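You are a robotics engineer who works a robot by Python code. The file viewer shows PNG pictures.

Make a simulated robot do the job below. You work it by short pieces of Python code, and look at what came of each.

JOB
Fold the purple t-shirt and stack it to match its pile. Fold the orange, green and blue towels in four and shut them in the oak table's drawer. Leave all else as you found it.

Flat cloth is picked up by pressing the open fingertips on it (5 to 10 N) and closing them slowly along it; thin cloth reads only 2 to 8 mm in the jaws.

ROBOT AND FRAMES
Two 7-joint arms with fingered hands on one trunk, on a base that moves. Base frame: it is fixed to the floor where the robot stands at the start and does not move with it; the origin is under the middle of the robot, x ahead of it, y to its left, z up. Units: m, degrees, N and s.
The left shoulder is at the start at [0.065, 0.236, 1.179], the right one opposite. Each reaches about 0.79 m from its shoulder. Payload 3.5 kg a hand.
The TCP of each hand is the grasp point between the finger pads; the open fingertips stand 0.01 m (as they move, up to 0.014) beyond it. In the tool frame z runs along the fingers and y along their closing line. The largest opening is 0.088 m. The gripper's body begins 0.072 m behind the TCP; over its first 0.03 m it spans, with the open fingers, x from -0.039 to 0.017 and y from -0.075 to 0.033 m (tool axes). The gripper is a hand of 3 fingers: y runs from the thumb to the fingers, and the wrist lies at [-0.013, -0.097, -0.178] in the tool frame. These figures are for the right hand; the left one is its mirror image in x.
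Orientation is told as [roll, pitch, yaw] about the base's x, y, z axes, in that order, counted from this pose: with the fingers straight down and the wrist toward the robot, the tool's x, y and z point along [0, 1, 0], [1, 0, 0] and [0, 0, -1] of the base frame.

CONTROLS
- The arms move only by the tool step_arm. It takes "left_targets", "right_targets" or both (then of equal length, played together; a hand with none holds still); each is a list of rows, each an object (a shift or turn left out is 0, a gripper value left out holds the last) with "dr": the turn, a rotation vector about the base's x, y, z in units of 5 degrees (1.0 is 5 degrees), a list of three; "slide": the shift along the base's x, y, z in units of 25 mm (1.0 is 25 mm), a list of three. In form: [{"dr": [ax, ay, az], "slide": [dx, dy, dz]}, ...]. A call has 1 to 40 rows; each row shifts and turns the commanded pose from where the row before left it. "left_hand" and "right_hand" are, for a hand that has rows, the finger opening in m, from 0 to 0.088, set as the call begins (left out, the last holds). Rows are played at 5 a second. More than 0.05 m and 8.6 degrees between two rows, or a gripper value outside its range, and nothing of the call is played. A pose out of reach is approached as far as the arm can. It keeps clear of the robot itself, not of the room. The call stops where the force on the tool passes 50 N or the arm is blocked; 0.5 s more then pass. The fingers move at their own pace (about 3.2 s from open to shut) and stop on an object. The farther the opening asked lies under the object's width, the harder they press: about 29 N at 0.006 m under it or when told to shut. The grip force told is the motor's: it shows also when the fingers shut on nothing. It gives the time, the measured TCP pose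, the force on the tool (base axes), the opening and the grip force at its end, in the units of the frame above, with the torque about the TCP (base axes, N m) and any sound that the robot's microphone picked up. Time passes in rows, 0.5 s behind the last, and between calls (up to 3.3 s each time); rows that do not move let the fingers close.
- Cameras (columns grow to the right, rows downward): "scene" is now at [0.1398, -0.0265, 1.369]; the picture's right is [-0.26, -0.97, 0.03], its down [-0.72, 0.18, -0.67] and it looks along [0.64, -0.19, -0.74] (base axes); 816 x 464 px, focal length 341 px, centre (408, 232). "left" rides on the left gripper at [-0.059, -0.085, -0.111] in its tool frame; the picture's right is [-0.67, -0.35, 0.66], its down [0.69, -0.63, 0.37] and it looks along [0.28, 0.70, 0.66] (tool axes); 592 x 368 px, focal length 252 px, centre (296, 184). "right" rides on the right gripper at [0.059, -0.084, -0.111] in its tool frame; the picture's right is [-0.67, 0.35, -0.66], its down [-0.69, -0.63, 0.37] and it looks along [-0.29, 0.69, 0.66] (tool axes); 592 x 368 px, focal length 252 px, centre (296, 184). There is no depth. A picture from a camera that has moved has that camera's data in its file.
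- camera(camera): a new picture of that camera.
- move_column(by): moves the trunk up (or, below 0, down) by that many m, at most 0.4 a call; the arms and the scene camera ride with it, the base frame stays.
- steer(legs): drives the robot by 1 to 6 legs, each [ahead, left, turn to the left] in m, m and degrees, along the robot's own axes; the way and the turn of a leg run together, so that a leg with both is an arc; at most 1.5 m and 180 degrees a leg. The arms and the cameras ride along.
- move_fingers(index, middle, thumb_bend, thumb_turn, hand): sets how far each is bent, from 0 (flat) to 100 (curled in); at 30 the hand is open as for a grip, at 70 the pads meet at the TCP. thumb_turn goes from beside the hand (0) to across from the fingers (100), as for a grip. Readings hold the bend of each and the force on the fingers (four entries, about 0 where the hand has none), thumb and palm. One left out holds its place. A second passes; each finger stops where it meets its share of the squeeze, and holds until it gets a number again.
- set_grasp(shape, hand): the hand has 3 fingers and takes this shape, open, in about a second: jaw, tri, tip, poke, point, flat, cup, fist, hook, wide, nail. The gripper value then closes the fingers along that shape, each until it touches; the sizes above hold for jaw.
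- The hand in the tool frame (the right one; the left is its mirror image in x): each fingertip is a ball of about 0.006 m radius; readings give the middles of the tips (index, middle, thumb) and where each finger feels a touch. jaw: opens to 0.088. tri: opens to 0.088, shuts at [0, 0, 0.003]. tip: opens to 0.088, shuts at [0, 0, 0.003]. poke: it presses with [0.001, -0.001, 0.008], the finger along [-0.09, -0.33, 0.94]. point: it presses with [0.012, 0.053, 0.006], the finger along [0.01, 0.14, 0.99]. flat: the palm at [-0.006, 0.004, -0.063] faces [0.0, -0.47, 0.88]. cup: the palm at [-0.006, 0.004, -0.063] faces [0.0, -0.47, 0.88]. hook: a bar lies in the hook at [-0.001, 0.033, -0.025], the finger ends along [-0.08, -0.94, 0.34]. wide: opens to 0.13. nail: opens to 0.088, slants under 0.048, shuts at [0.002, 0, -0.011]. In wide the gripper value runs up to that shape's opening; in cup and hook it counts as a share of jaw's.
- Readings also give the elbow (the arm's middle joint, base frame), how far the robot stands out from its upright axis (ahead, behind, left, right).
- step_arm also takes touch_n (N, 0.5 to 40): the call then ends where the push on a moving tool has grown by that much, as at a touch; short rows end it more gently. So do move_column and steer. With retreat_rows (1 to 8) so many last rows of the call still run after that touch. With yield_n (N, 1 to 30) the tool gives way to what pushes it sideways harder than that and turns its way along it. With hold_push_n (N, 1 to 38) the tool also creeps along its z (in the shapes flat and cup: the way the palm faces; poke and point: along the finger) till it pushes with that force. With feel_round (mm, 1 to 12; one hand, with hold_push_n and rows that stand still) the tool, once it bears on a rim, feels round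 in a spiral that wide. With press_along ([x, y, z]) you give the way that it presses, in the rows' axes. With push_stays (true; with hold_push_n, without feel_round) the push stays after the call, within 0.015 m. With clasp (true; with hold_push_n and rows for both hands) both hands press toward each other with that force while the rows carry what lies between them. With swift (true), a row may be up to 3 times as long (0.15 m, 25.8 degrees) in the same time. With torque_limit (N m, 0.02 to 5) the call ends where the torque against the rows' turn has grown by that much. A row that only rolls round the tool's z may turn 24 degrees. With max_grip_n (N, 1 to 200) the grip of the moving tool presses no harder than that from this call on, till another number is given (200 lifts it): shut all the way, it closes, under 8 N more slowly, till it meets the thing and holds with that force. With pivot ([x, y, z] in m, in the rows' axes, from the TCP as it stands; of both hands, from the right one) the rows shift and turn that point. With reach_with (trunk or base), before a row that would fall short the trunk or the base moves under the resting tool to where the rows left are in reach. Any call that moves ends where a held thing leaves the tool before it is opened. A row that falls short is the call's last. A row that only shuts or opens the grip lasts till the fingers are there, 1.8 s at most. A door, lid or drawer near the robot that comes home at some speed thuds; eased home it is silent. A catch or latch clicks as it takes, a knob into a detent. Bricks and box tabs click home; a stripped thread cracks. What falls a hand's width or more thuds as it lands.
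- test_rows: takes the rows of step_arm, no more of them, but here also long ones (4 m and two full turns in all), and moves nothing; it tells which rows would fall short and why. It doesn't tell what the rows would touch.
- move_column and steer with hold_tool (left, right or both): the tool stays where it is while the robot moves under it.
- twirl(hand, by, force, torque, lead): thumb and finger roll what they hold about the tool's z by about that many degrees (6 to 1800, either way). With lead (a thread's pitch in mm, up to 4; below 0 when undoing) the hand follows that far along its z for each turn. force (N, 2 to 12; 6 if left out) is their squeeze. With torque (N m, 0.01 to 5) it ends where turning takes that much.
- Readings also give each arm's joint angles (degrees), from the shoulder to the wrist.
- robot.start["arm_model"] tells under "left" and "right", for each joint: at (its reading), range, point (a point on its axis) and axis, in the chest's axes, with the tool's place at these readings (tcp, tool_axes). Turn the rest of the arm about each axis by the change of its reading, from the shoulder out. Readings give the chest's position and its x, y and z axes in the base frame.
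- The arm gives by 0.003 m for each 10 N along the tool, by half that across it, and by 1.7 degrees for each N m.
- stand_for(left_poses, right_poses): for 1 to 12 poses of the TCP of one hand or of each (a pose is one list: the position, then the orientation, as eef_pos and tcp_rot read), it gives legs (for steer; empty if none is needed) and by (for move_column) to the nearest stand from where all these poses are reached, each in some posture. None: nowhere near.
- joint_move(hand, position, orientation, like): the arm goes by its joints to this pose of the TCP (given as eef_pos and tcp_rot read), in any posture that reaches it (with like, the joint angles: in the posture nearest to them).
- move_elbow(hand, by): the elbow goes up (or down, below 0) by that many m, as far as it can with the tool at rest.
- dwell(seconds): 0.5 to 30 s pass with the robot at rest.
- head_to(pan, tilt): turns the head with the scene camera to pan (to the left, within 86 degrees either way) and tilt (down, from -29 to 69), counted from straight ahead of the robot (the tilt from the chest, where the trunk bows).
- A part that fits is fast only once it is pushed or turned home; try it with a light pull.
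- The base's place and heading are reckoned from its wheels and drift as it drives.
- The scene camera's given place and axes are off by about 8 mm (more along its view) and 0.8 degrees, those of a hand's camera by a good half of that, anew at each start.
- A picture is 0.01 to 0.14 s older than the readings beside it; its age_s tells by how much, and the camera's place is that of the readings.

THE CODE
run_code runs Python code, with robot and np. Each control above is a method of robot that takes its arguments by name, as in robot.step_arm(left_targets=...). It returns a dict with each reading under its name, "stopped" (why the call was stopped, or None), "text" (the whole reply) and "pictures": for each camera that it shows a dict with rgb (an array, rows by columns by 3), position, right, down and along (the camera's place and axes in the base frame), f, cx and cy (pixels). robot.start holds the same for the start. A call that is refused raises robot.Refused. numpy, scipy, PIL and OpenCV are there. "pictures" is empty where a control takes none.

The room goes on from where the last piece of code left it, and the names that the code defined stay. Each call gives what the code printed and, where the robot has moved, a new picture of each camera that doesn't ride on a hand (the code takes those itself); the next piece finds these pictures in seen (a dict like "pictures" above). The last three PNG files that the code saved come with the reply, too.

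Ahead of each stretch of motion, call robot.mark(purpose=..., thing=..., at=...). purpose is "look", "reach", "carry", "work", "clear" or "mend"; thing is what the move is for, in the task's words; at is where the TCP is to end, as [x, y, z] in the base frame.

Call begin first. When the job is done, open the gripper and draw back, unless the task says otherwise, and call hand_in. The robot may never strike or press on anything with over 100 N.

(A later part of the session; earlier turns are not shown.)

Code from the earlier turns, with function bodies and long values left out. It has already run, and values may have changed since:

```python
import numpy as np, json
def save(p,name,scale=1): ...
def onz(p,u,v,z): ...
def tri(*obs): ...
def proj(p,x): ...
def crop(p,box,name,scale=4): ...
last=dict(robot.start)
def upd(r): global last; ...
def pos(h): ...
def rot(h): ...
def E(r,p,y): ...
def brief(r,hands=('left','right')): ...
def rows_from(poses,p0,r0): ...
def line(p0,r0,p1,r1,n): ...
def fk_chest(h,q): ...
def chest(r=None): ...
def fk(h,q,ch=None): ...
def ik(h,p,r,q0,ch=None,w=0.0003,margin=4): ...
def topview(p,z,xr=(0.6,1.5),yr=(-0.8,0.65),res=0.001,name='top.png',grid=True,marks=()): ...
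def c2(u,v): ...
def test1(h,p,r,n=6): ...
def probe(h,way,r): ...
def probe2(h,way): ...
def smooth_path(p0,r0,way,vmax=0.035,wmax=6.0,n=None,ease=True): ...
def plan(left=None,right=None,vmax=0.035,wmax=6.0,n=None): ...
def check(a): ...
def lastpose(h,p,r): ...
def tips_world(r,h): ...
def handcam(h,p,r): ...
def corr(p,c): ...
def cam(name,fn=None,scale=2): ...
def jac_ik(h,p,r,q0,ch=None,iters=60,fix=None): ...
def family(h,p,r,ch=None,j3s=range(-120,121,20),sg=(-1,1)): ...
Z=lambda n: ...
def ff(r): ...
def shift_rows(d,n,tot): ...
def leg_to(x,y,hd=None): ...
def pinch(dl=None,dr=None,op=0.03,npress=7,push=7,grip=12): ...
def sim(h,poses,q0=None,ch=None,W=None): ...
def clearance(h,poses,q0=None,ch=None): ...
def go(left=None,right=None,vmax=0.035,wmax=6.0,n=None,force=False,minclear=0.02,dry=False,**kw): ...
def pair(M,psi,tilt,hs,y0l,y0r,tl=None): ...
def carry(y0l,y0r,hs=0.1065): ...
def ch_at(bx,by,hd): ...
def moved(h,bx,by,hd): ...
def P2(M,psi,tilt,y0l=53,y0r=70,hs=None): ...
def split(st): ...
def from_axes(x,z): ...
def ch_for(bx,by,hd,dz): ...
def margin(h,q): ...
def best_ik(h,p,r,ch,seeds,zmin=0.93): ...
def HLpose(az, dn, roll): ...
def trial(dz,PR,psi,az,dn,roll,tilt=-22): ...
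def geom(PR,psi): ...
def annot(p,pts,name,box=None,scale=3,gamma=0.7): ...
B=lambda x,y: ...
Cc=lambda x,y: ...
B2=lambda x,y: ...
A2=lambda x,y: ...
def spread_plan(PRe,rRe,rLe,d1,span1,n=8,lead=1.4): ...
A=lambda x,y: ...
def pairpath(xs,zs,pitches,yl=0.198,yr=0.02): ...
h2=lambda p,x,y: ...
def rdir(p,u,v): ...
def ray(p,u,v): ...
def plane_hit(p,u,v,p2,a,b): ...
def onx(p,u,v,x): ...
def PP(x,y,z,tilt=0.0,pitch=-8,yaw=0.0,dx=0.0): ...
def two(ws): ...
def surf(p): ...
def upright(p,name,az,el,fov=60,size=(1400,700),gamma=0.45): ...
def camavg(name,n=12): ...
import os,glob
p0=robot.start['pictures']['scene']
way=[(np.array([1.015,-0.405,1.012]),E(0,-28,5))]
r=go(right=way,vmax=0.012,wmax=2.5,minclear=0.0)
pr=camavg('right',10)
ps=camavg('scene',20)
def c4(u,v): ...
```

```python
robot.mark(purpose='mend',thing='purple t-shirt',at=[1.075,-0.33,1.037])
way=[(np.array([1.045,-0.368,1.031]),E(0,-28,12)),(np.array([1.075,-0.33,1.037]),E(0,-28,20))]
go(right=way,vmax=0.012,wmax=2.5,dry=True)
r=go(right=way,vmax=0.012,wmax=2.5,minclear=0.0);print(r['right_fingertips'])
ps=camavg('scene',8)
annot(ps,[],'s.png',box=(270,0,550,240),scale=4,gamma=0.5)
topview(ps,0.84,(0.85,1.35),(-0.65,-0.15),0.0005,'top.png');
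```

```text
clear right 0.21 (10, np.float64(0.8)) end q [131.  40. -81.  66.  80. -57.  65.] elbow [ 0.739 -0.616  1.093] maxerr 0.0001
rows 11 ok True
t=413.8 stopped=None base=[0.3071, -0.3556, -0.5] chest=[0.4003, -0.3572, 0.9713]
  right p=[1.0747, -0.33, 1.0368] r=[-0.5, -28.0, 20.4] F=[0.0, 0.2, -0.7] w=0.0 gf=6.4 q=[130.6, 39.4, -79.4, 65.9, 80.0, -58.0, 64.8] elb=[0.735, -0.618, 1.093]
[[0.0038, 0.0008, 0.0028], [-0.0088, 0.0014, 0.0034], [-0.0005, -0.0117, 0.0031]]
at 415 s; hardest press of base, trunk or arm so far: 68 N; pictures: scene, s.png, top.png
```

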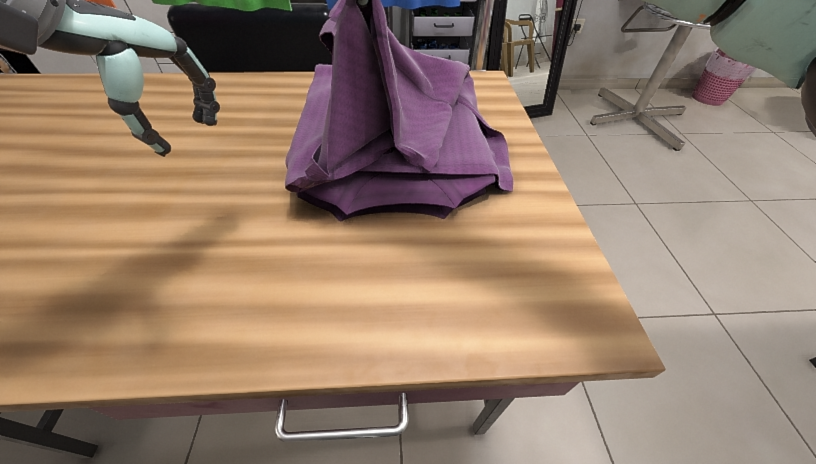

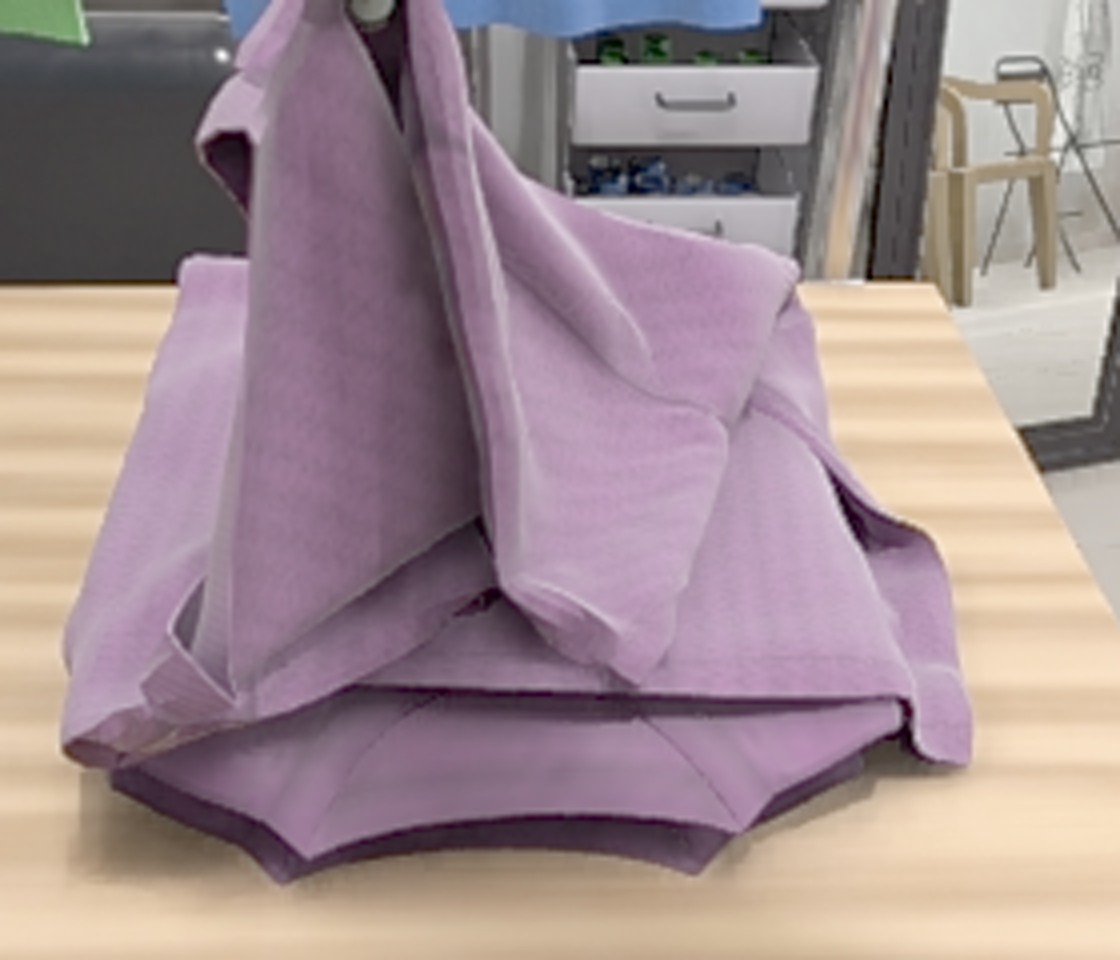

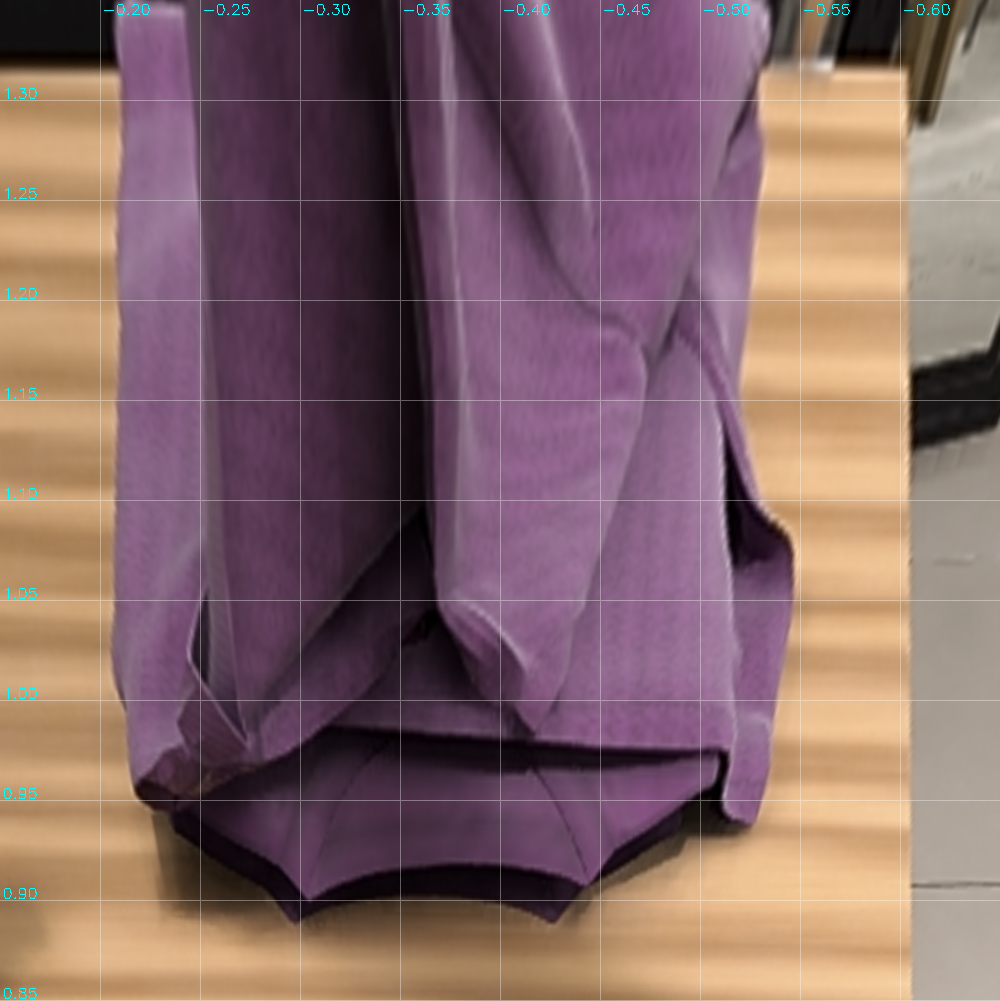

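```python
def segdist(a,b,c,d):
    s=np.linspace(0,1,12)[:,None];P=a+(b-a)*s;Q=c+(d-c)*s
    return np.linalg.norm(P[:,None]-Q[None],axis=-1).min()
ppR,RmR,ptsR,_=fk('right',np.array(last['right_joint angles']),None)
camR=handcam('right',pos('right'),rot('right'))['position']
print('R elbow,wrist,cam',ptsR[3].round(3),ptsR[5].round(3),camR.round(3))
for pitch in (-20,-30,-40):
  for yaw in (-20,-40,-60):
    Rl=E(0,pitch,yaw)
    way=[(np.array([0.87,-0.40,0.90]),E(0,pitch,yaw)),(np.array([0.95,-0.535,0.87]),Rl),(np.array([0.975,-0.54,0.815]),Rl),(np.array([0.975,-0.51,0.89]),Rl),(np.array([0.98,-0.44,0.87]),Rl)]
    pz=smooth_path(pos('left'),rot('left'),way,0.02,4.0)
    m,who,o=clearance('left',pz)
    dmin=min(min(segdist(e,w,ptsR[3],ptsR[5]),segdist(w,p,ptsR[3],ptsR[5])) for (q,e,w,err),(p,_) in zip(o,pz))
    i=int(np.argmin([p[2] for p,_ in pz]))
    print(pitch,yaw,'clr',round(m,3),'darm',round(dmin,3),'err',round(max(x[3] for x in o),4),'q',o[i][0].round(0),'wrist',o[i][2].round(3),'elb',o[i][1].round(3))
```

```text
R elbow,wrist,cam [ 0.739 -0.615  1.093] [ 0.918 -0.397  1.152] [ 0.936 -0.318  1.095]
-20 -20 clr 0.096 darm 0.112 err 0.0002 q [116.  15. -82.  70.  58. -72.  98.] wrist [ 0.837 -0.476  0.95 ] elb [ 0.756 -0.202  0.981]
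-20 -40 clr 0.094 darm 0.124 err 0.0003 q [109.  21. -75.  72.  59. -53.  67.] wrist [ 0.867 -0.432  0.95 ] elb [ 0.763 -0.165  0.958]
-20 -60 clr 0.021 darm 0.131 err 0.0003 q [105.  21. -67.  65.  85. -42.  19.] wrist [ 0.91  -0.402  0.95 ] elb [ 0.763 -0.156  0.941]
-30 -20 clr 0.068 darm 0.143 err 0.0003 q [113.  17. -84.  76.  43. -74. 109.] wrist [ 0.817 -0.469  0.922] elb [ 0.758 -0.191  0.967]
-30 -40 clr 0.068 darm 0.156 err 0.0002 q [104.  23. -74.  79.  39. -49.  78.] wrist [ 0.851 -0.419  0.922] elb [ 0.763 -0.146  0.934]
-30 -60 clr -0.005 darm 0.163 err 0.0002 q [102.  25. -70.  71.  71. -28.  25.] wrist [ 0.899 -0.384  0.922] elb [ 0.762 -0.131  0.926]
-40 -20 clr 0.036 darm 0.176 err 0.0003 q [110.  17. -86.  80.  29. -77. 119.] wrist [ 0.802 -0.463  0.89 ] elb [ 0.759 -0.186  0.95 ]
-40 -40 clr 0.036 darm 0.191 err 0.0002 q [ 98.  23. -71.  83.  18. -47.  88.] wrist [ 0.839 -0.409  0.89 ] elb [ 0.758 -0.134  0.902]
-40 -60 clr -0.037 darm 0.198 err 0.0002 q [ 97.  26. -68.  75.  48. -17.  37.] wrist [ 0.892 -0.37   0.89 ] elb [ 0.758 -0.116  0.901]
at 415 s; hardest press of base, trunk or arm so far: 68 N; pictures: none, as the robot has not moved
```

```python
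robot.mark(purpose='mend',thing='purple t-shirt',at=[0.925,-0.535,0.862])
Rl=E(0,-35,-28)
way=[(np.array([0.855,-0.30,0.925]),E(0,-24,-28)),(np.array([0.875,-0.46,0.88]),Rl),(np.array([0.925,-0.535,0.862]),Rl)]
go(left=way,vmax=0.03,wmax=5,dry=True)
r=go(left=way,vmax=0.03,wmax=5)
pl=camavg('left',6);ps=camavg('scene',4)
print(pl['position'],tips_world(last,'left'))
v=upright(pl,'u1.png',-5,-25,fov=75,size=(1300,900),gamma=0.55)
annot(ps,[],'s.png',box=(330,40,610,280),scale=4,gamma=0.6)
```

```text
clear left 0.098 (16, np.float64(1.0)) end q [111.  24. -78.  94.  40. -79. 109.] elbow [ 0.765 -0.152  0.971] maxerr 0.0001
rows 17 ok True
t=418.8 stopped=None base=[0.3071, -0.3556, -0.5] chest=[0.4009, -0.3584, 0.9701]
  left p=[0.9247, -0.5365, 0.8622] r=[0.3, -34.8, -28.2] F=[-1.6, 0.5, 1.2] w=0.0403 gf=0.1 q=[111.3, 24.4, -77.1, 95.5, 40.5, -79.8, 108.1] elb=[0.762, -0.153, 0.972]
[ 0.78375837 -0.52623609  0.90562569] [[ 0.94217946 -0.55164079  0.8740716 ]
 [ 0.94917508 -0.53939716  0.87527773]
 [ 0.9069408  -0.52661878  0.84430357]]
at 419 s; hardest press of base, trunk or arm so far: 68 N; pictures: scene, u1.png, s.png
```

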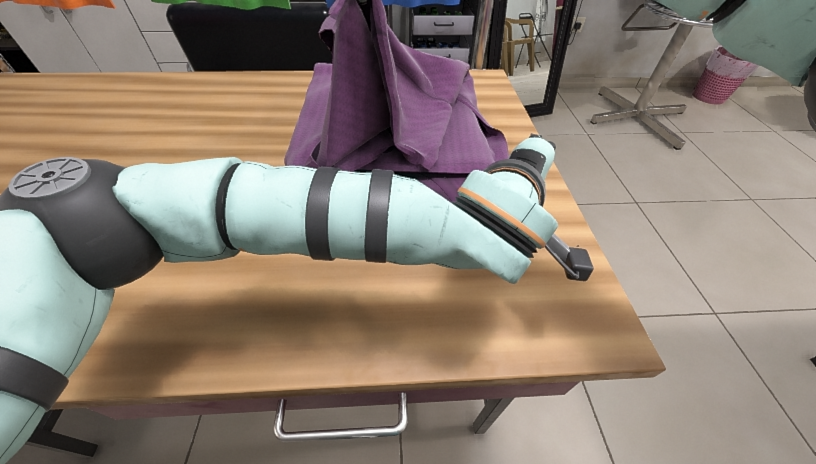

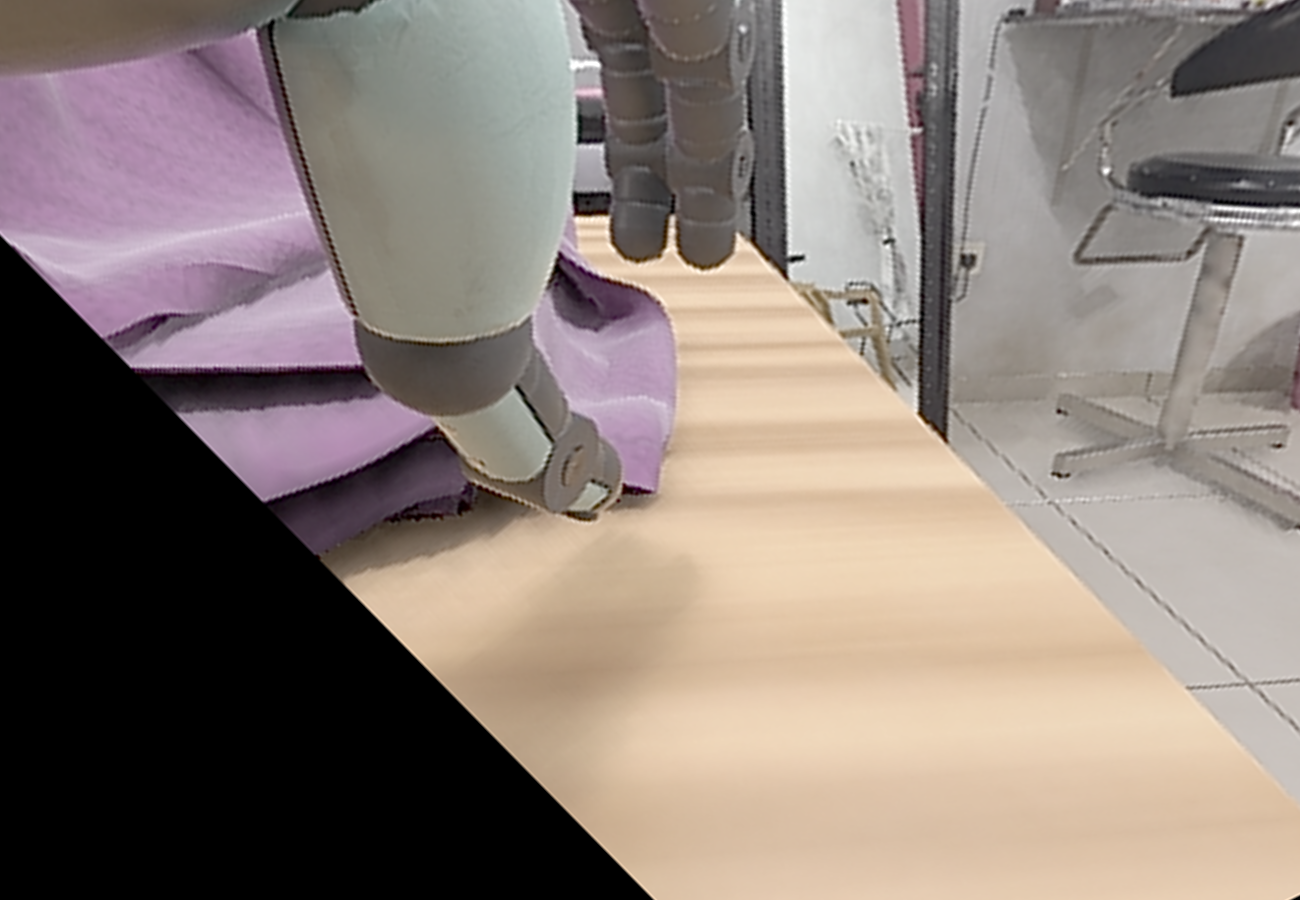

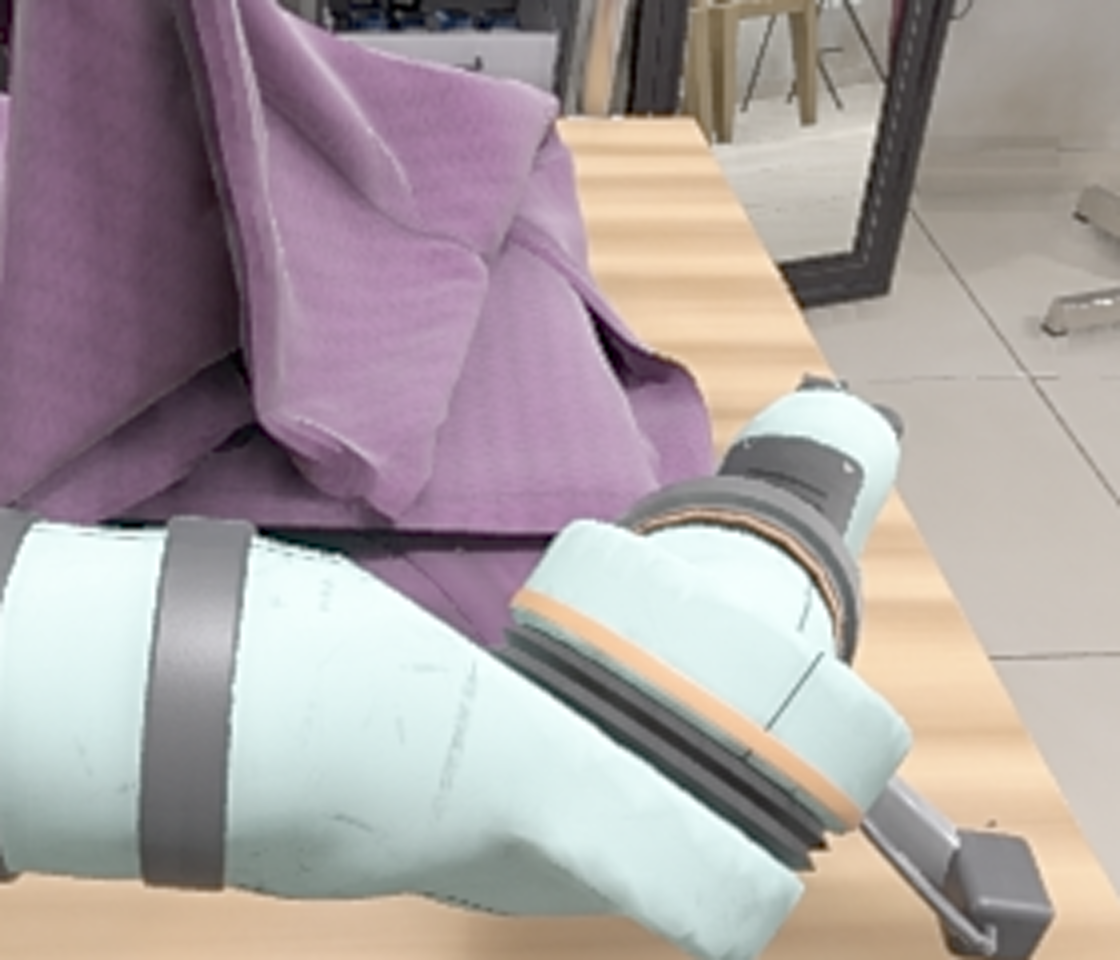

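```python
print(tri((v,659,492),(ps,270+970/4,763/4)))
print(tri((v,668,402),(ps,270+953/4,675/4)))
print(tri((v,655,295),(ps,330+692/4,40+375/4)))
for u_,v_ in ((659,492),(622,492),(676,350),(470,510)): print(onz(v,u_,v_,0.805).round(3))
for pitch in (-8,-14):
    Rp=E(0,pitch,-15)
    way=[(np.array([0.975,-0.537,0.85]),Rp),(np.array([0.985,-0.537,0.818]),Rp),(np.array([0.98,-0.53,0.86]),E(0,-25,-20)),(np.array([0.978,-0.50,0.895]),E(0,-35,-28)),(np.array([0.98,-0.44,0.87]),E(0,-35,-28))]
    pz=smooth_path(pos('left'),rot('left'),way,0.02,4.0)
    m,who,o=clearance('left',pz)
    print(pitch,round(m,3),[round(min(segdist(e,w,ptsR[3],ptsR[5]),segdist(w,p,ptsR[3],ptsR[5])),3) for (q,e,w,err),(p,_) in zip(o,pz)],max(x[3] for x in o))
```

```text
(array([ 0.9767, -0.5456,  0.8035]), [0.0003, 0.0003])
(array([ 1.0272, -0.5521,  0.8069]), [0.0014, 0.0014])
(array([ 1.1021, -0.5562,  0.8223]), [0.0002, 0.0002])
[ 0.973 -0.545  0.805]
[ 0.974 -0.536  0.805]
[ 1.087 -0.563  0.805]
[ 0.968 -0.498  0.805]
-8 0.106 [np.float64(0.176), np.float64(0.161), np.float64(0.147), np.float64(0.135), np.float64(0.124), np.float64(0.117), np.float64(0.112), np.float64(0.111), np.float64(0.112), np.float64(0.118), np.float64(0.141), np.float64(0.148), np.float64(0.147), np.float64(0.146), np.float64(0.146), np.float64(0.148), np.float64(0.15), np.float64(0.154), np.float64(0.16), np.float64(0.164), np.float64(0.17), np.float64(0.177), np.float64(0.188), np.float64(0.2), np.float64(0.212)] 0.00023977399036650496
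-14 0.106 [np.float64(0.175), np.float64(0.161), np.float64(0.148), np.float64(0.136), np.float64(0.128), np.float64(0.123), np.float64(0.123), np.float64(0.127), np.float64(0.15), np.float64(0.158), np.float64(0.154), np.float64(0.15), np.float64(0.149), np.float64(0.152), np.float64(0.158), np.float64(0.163), np.float64(0.169), np.float64(0.176), np.float64(0.187), np.float64(0.199), np.float64(0.212)] 0.00025151396295927176
at 419 s; hardest press of base, trunk or arm so far: 68 N; pictures: none, as the robot has not moved
```

```python
robot.mark(purpose='mend',thing='purple t-shirt',at=[0.977,-0.536,0.819])
Rp=E(0,-7,-12)
way=[(np.array([0.960,-0.537,0.836]),E(0,-22,-19)),(np.array([0.977,-0.536,0.819]),Rp)]
pz=smooth_path(pos('left'),rot('left'),way,0.012,3.5)
m,who,o=clearance('left',pz)
dd=[round(float(min(segdist(e,w,ptsR[3],ptsR[5]),segdist(w,p,ptsR[3],ptsR[5]))),3) for (q,e,w,err),(p,_) in zip(o,pz)];print(dd)
if min(dd)>0.132:
    r=go(left=way,vmax=0.012,wmax=3.5)
    pl=camavg('left',4);print(tips_world(last,'left'))
    v=upright(pl,'u1.png',5,-50,fov=60,size=(1200,900),gamma=0.6)
```

```text
[0.185, 0.181, 0.176, 0.17, 0.165, 0.16, 0.155, 0.152, 0.149, 0.146, 0.145, 0.144]
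t=421.9 stopped=None base=[0.3071, -0.3556, -0.5] chest=[0.4012, -0.3588, 0.97]
  left p=[0.9768, -0.5365, 0.8186] r=[-0.2, -7.3, -12.1] F=[0.1, 0.3, 2.5] w=0.0403 gf=0.2 q=[116.2, 9.4, -72.4, 57.0, 73.8, -83.9, 91.1] elb=[0.744, -0.234, 0.979]
[[ 1.00064902 -0.5468397   0.81875754]
 [ 1.00449414 -0.53324124  0.81953011]
 [ 0.95115672 -0.53070681  0.81210607]]
at 422 s; hardest press of base, trunk or arm so far: 68 N; pictures: scene, u1.png
```

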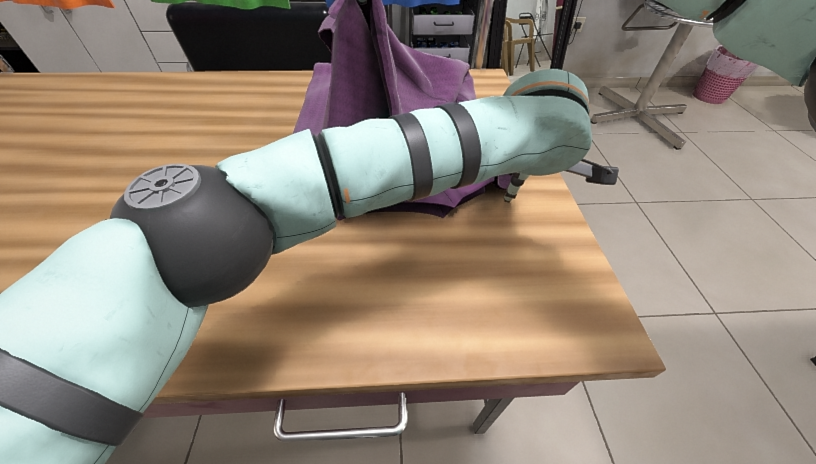

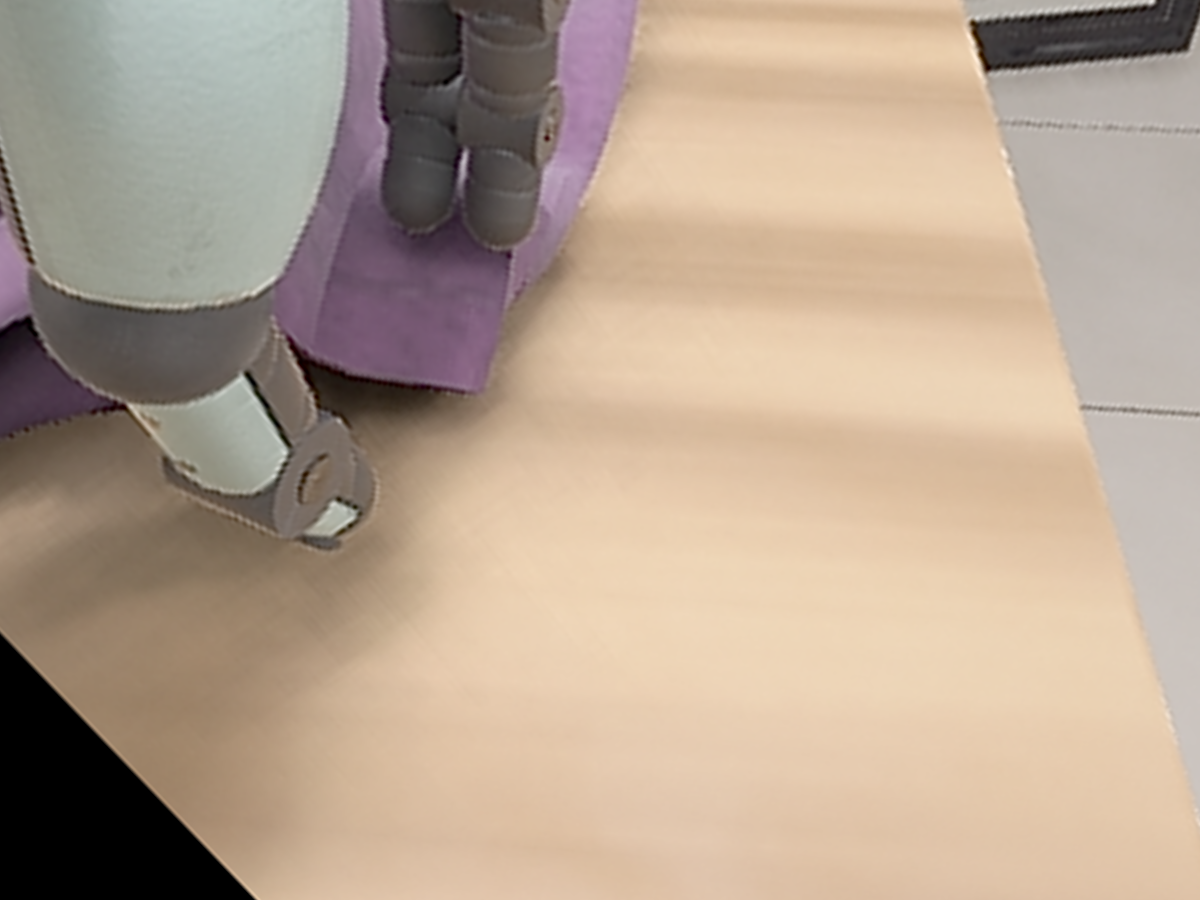

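```python
d=0.016*np.array([np.cos(np.radians(-12)),np.sin(np.radians(-12)),0])
r=pinch(dl=d,op=0.04,npress=5,push=7,grip=15)
pl=camavg('left',4);print(tips_world(last,'left'), last['right_finger_force'])
v=upright(pl,'u1.png',5,-50,fov=60,size=(1200,900),gamma=0.6)
```

```text
t=423.2 stopped=None base=[0.3071, -0.3556, -0.5] chest=[0.4012, -0.3588, 0.97]
  left p=[0.9781, -0.537, 0.8143] r=[-0.2, -7.3, -12.0] F=[-0.8, -0.9, 1.5] w=0.0403 gf=0.1 q=[115.9, 9.0, -72.6, 56.3, 73.2, -83.3, 90.8] elb=[0.743, -0.236, 0.977]
t=424.4 stopped=None base=[0.3071, -0.3556, -0.5] chest=[0.4005, -0.3587, 0.9701]
  left p=[0.9778, -0.537, 0.813] r=[-0.3, -7.1, -12.0] F=[-1.6, -1.3, 6.8] w=0.0403 gf=0.0 q=[115.7, 8.9, -72.5, 56.0, 73.2, -83.1, 90.5] elb=[0.743, -0.236, 0.976]
t=426.9 stopped=None base=[0.3071, -0.3556, -0.5] chest=[0.4006, -0.3588, 0.9701]
  left p=[0.9939, -0.5408, 0.8119] r=[-0.1, -7.4, -12.1] F=[-1.8, -2.4, 5.8] w=0.0 gf=15.2 q=[116.2, 6.0, -71.9, 48.4, 72.3, -79.3, 85.2] elb=[0.737, -0.25, 0.974]
   tips left [[-0.0059, 0.0026, 0.0049], [0.0102, 0.0028, 0.0029], [-0.001, -0.0077, 0.0028]]
[[ 0.9957983  -0.54724976  0.8073859 ]
 [ 0.99911949 -0.53149239  0.80936713]
 [ 0.98657553 -0.54025749  0.80813333]] 6.7
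at 427 s; hardest press of base, trunk or arm so far: 68 N; pictures: scene, u1.png
```

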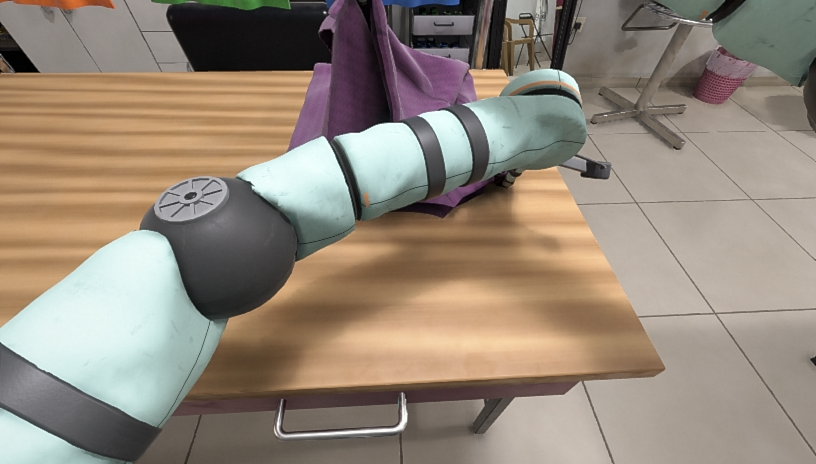

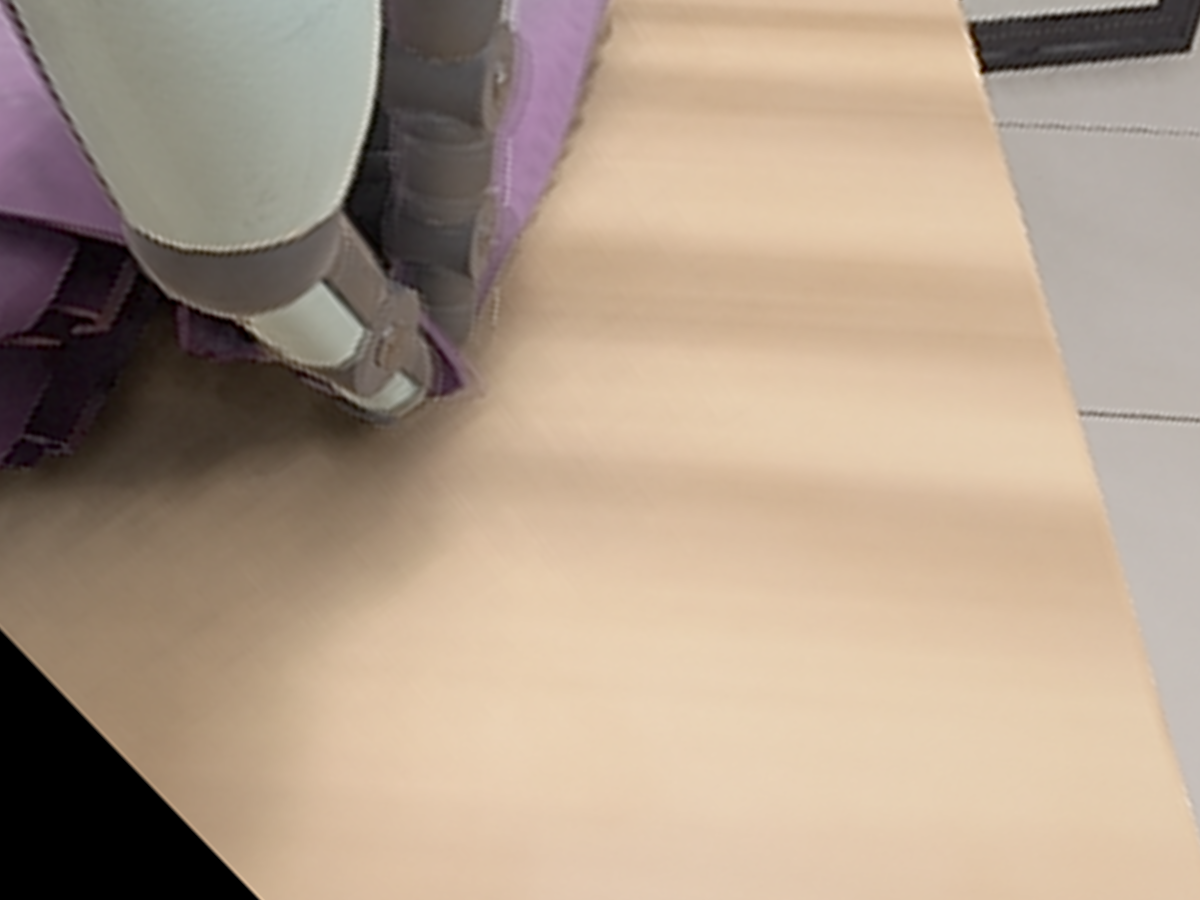

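```python
robot.mark(purpose='mend',thing='purple t-shirt',at=[0.99,-0.442,0.874])
way=[(np.array([0.992,-0.548,0.84]),E(0,-20,-12)),(np.array([0.99,-0.525,0.892]),E(0,-35,-10)),(np.array([0.99,-0.475,0.895]),E(0,-33,-8)),(np.array([0.99,-0.442,0.874]),E(0,-25,-6))]
pz=smooth_path(pos('left'),rot('left'),way,0.014,3.5)
m,who,o=clearance('left',pz)
dd=[round(float(min(segdist(e,w,ptsR[3],ptsR[5]),segdist(w,p,ptsR[3],ptsR[5]))),3) for (q,e,w,err),(p,_) in zip(o,pz)];print(dd,m)
if min(dd)>0.132:
    r=go(left=way,vmax=0.014,wmax=3.5)
    pl=camavg('left',4);print(tips_world(last,'left'))
    v=upright(pl,'u1.png',5,-35,fov=80,size=(1200,900),gamma=0.6)
    pr=camavg('right',4);save(dict(pr,rgb=pr['rgb'].astype(np.uint8)),'r.png',2)
```

```text
[0.153, 0.153, 0.152, 0.15, 0.149, 0.147, 0.144, 0.143, 0.142, 0.142, 0.143, 0.145, 0.146, 0.147, 0.149, 0.15, 0.151, 0.152] 0.10875454752243968
t=431.3 stopped=None base=[0.3071, -0.3556, -0.5] chest=[0.4015, -0.3583, 0.9695]
  left p=[0.9891, -0.4407, 0.8721] r=[-0.1, -24.7, -5.6] F=[-2.4, -1.2, 0.4] w=0.0 gf=14.9 q=[114.2, 29.7, -74.9, 88.4, 61.4, -95.0, 113.2] elb=[0.763, -0.131, 0.996]
[[ 0.9927575  -0.4442808   0.86964835]
 [ 0.99441406 -0.43198448  0.86939065]
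 [ 0.98382948 -0.44069105  0.86627578]]
at 431 s; hardest press of base, trunk or arm so far: 68 N; pictures: scene, u1.png, r.png
```

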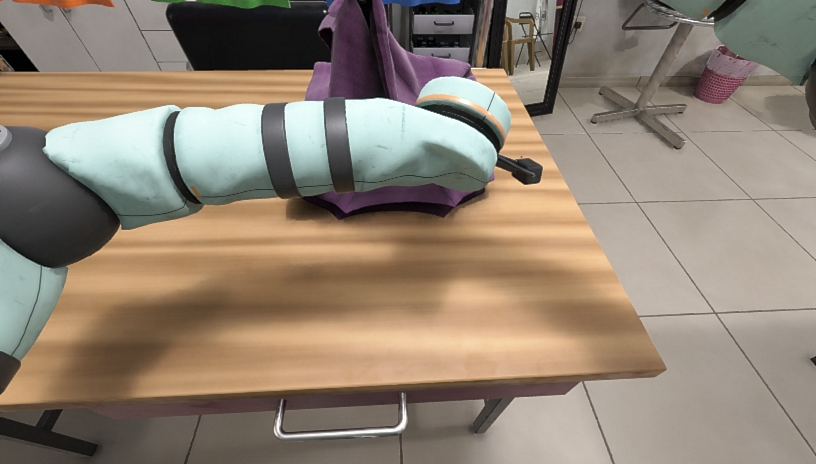

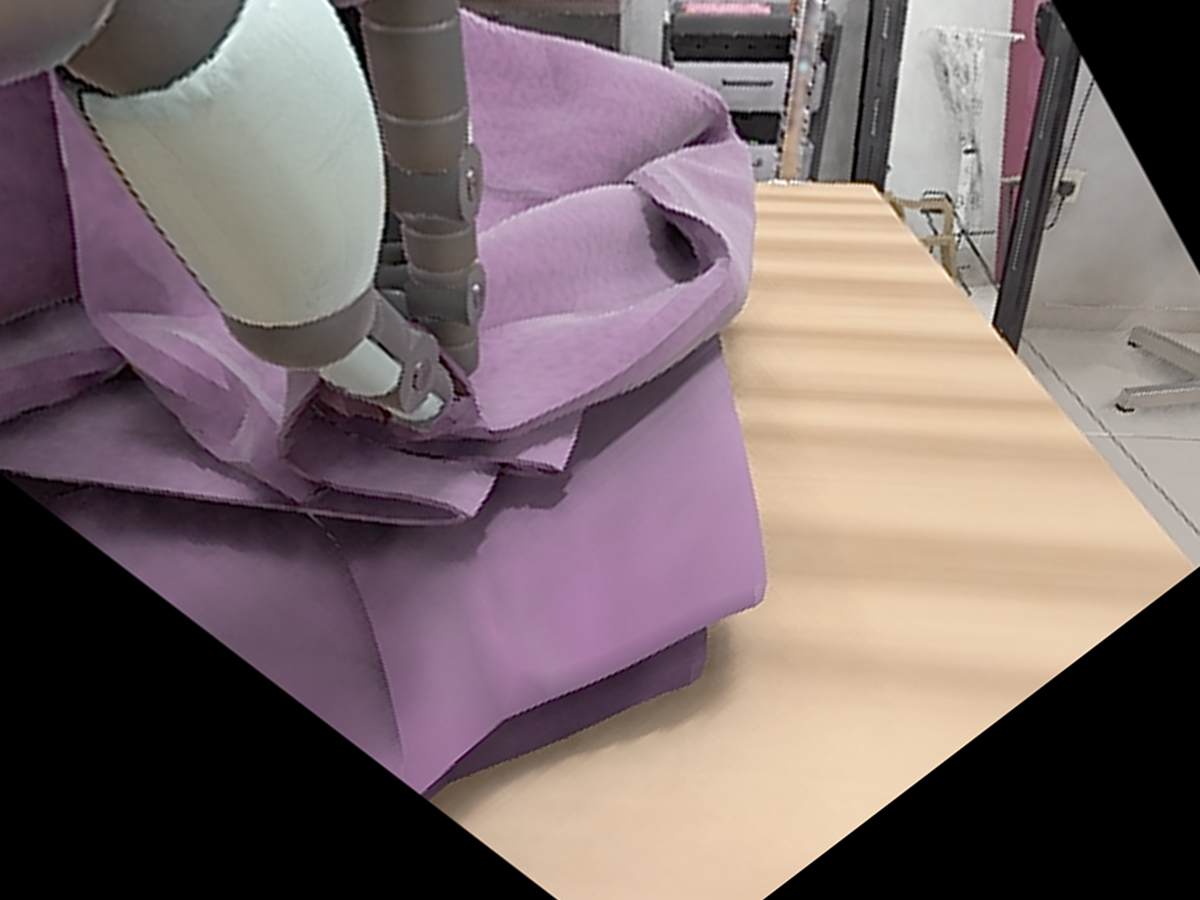

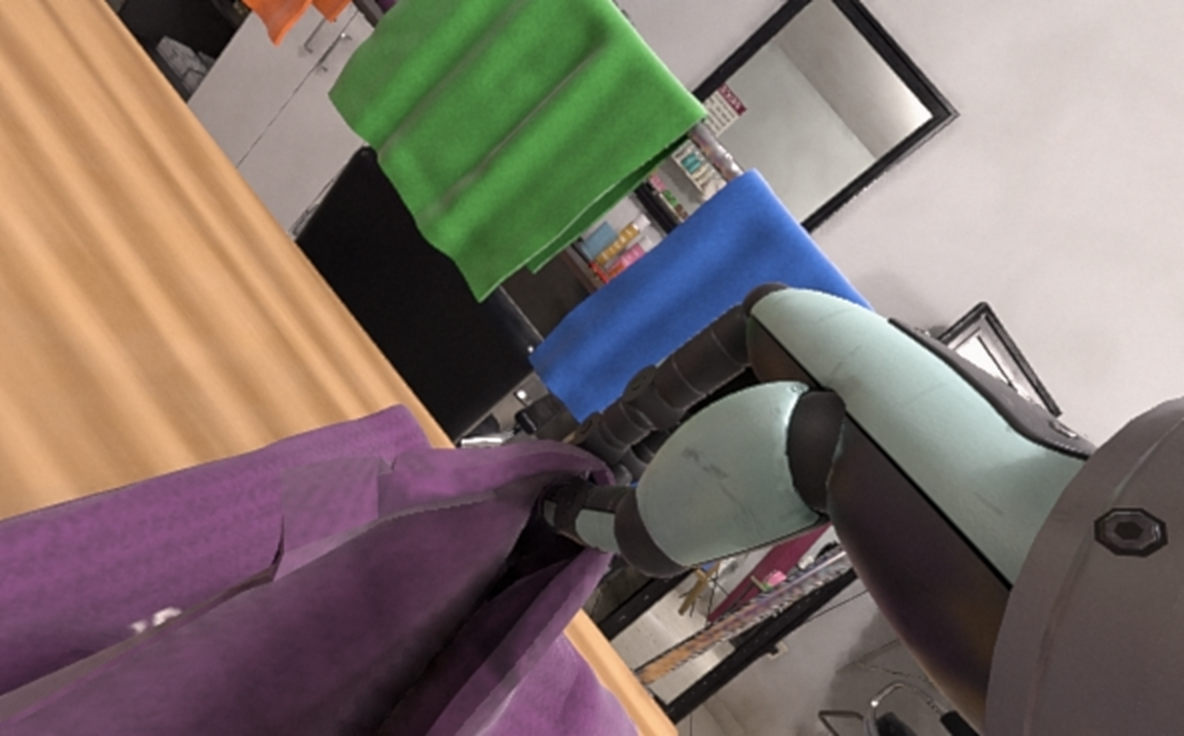

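```python
print(v['position'])
for nm,(u_,v_),z in [('bottom fold',(472,515),0.843),('top of fold',(498,470),0.852),('inner fold',(285,455),0.856),('flap pt',(565,470),0.852),('flap pt2',(585,410),0.852),('edge far',(745,305),0.85),('pile corner',(765,595),0.832),('pile edge',(720,340),0.835),('far flap',(630,180),0.875)]:
    print(nm,onz(v,u_,v_,z).round(3))
```

```text
[ 0.86511311 -0.48565673  0.93815197]
bottom fold [ 0.975 -0.45   0.843]
top of fold [ 0.979 -0.455  0.852]
inner fold [ 0.975 -0.413  0.856]
flap pt [ 0.98  -0.469  0.852]
flap pt2 [ 1.003 -0.47   0.852]
edge far [ 1.071 -0.512  0.85 ]
pile corner [ 0.968 -0.51   0.832]
pile edge [ 1.077 -0.506  0.835]
far flap [ 1.113 -0.474  0.875]
at 431 s; hardest press of base, trunk or arm so far: 68 N; pictures: none, as the robot has not moved
```

```python
r=go(left=[(np.array([0.988,-0.456,0.860]),E(0,-25,-6))],vmax=0.007)
robot.mark(purpose='clear',thing='purple t-shirt',at=[0.84,-0.12,0.96])
r=upd(robot.step_arm(left_targets=Z(4),left_hand=0.03));brief(r,['left'])
pl=cam('left');v=upright(pl,'u1.png',5,-35,fov=80,size=(1200,900),gamma=0.6)
way=[(np.array([0.95,-0.46,0.885]),E(0,-32,-10)),(np.array([0.88,-0.43,0.90]),E(0,-32,-15)),(np.array([0.845,-0.28,0.925]),E(0,-20,-22)),(np.array([0.85,-0.12,0.96]),E(0,-5,-25))]
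pz=smooth_path(pos('left'),rot('left'),way,0.025,5)
m,who,o=clearance('left',pz)
dd=[round(float(min(segdist(e,w,ptsR[3],ptsR[5]),segdist(w,p,ptsR[3],ptsR[5]))),3) for (q,e,w,err),(p,_) in zip(o,pz)];print(dd,m)
if min(dd)>0.132:
    r=go(left=way,vmax=0.025,wmax=5)
ps=camavg('scene',6)
annot(ps,[],'s.png',box=(270,0,550,240),scale=4,gamma=0.5)
topview(ps,0.845,(0.85,1.35),(-0.65,-0.15),0.0005,'top.png');
```

```text
t=432.8 stopped=None base=[0.3071, -0.3556, -0.5] chest=[0.4014, -0.3584, 0.9695]
  left p=[0.9882, -0.4564, 0.8604] r=[-0.1, -25.1, -6.1] F=[-1.7, 1.4, 0.6] w=0.0 gf=15.3 q=[113.6, 26.8, -75.6, 86.1, 59.2, -94.3, 113.5] elb=[0.763, -0.145, 0.988]
t=434.3 stopped=None base=[0.3071, -0.3556, -0.5] chest=[0.4014, -0.3585, 0.9695]
  left p=[0.9882, -0.4564, 0.8604] r=[-0.1, -25.1, -6.1] F=[-1.9, 1.2, 0.0] w=0.0307 gf=0.0 q=[113.6, 26.8, -75.6, 86.1, 59.2, -94.2, 113.5] elb=[0.763, -0.145, 0.988]
[0.163, 0.168, 0.172, 0.177, 0.186, 0.196, 0.203, 0.21, 0.218, 0.226, 0.236, 0.246, 0.255, 0.262, 0.271, 0.28, 0.29, 0.301, 0.312, 0.322, 0.332, 0.341] 0.12313891776121572
t=439.8 stopped=None base=[0.3071, -0.3556, -0.5] chest=[0.4007, -0.357, 0.9695]
  left p=[0.8496, -0.1189, 0.9601] r=[-0.1, -4.9, -25.1] F=[0.4, -0.6, 0.9] w=0.0307 gf=0.0 q=[105.4, 99.2, -54.8, 121.9, 117.5, -77.2, 52.4] elb=[0.563, 0.146, 1.059]
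at 440 s; hardest press of base, trunk or arm so far: 68 N; pictures: scene, u1.png, s.png, top.png
```

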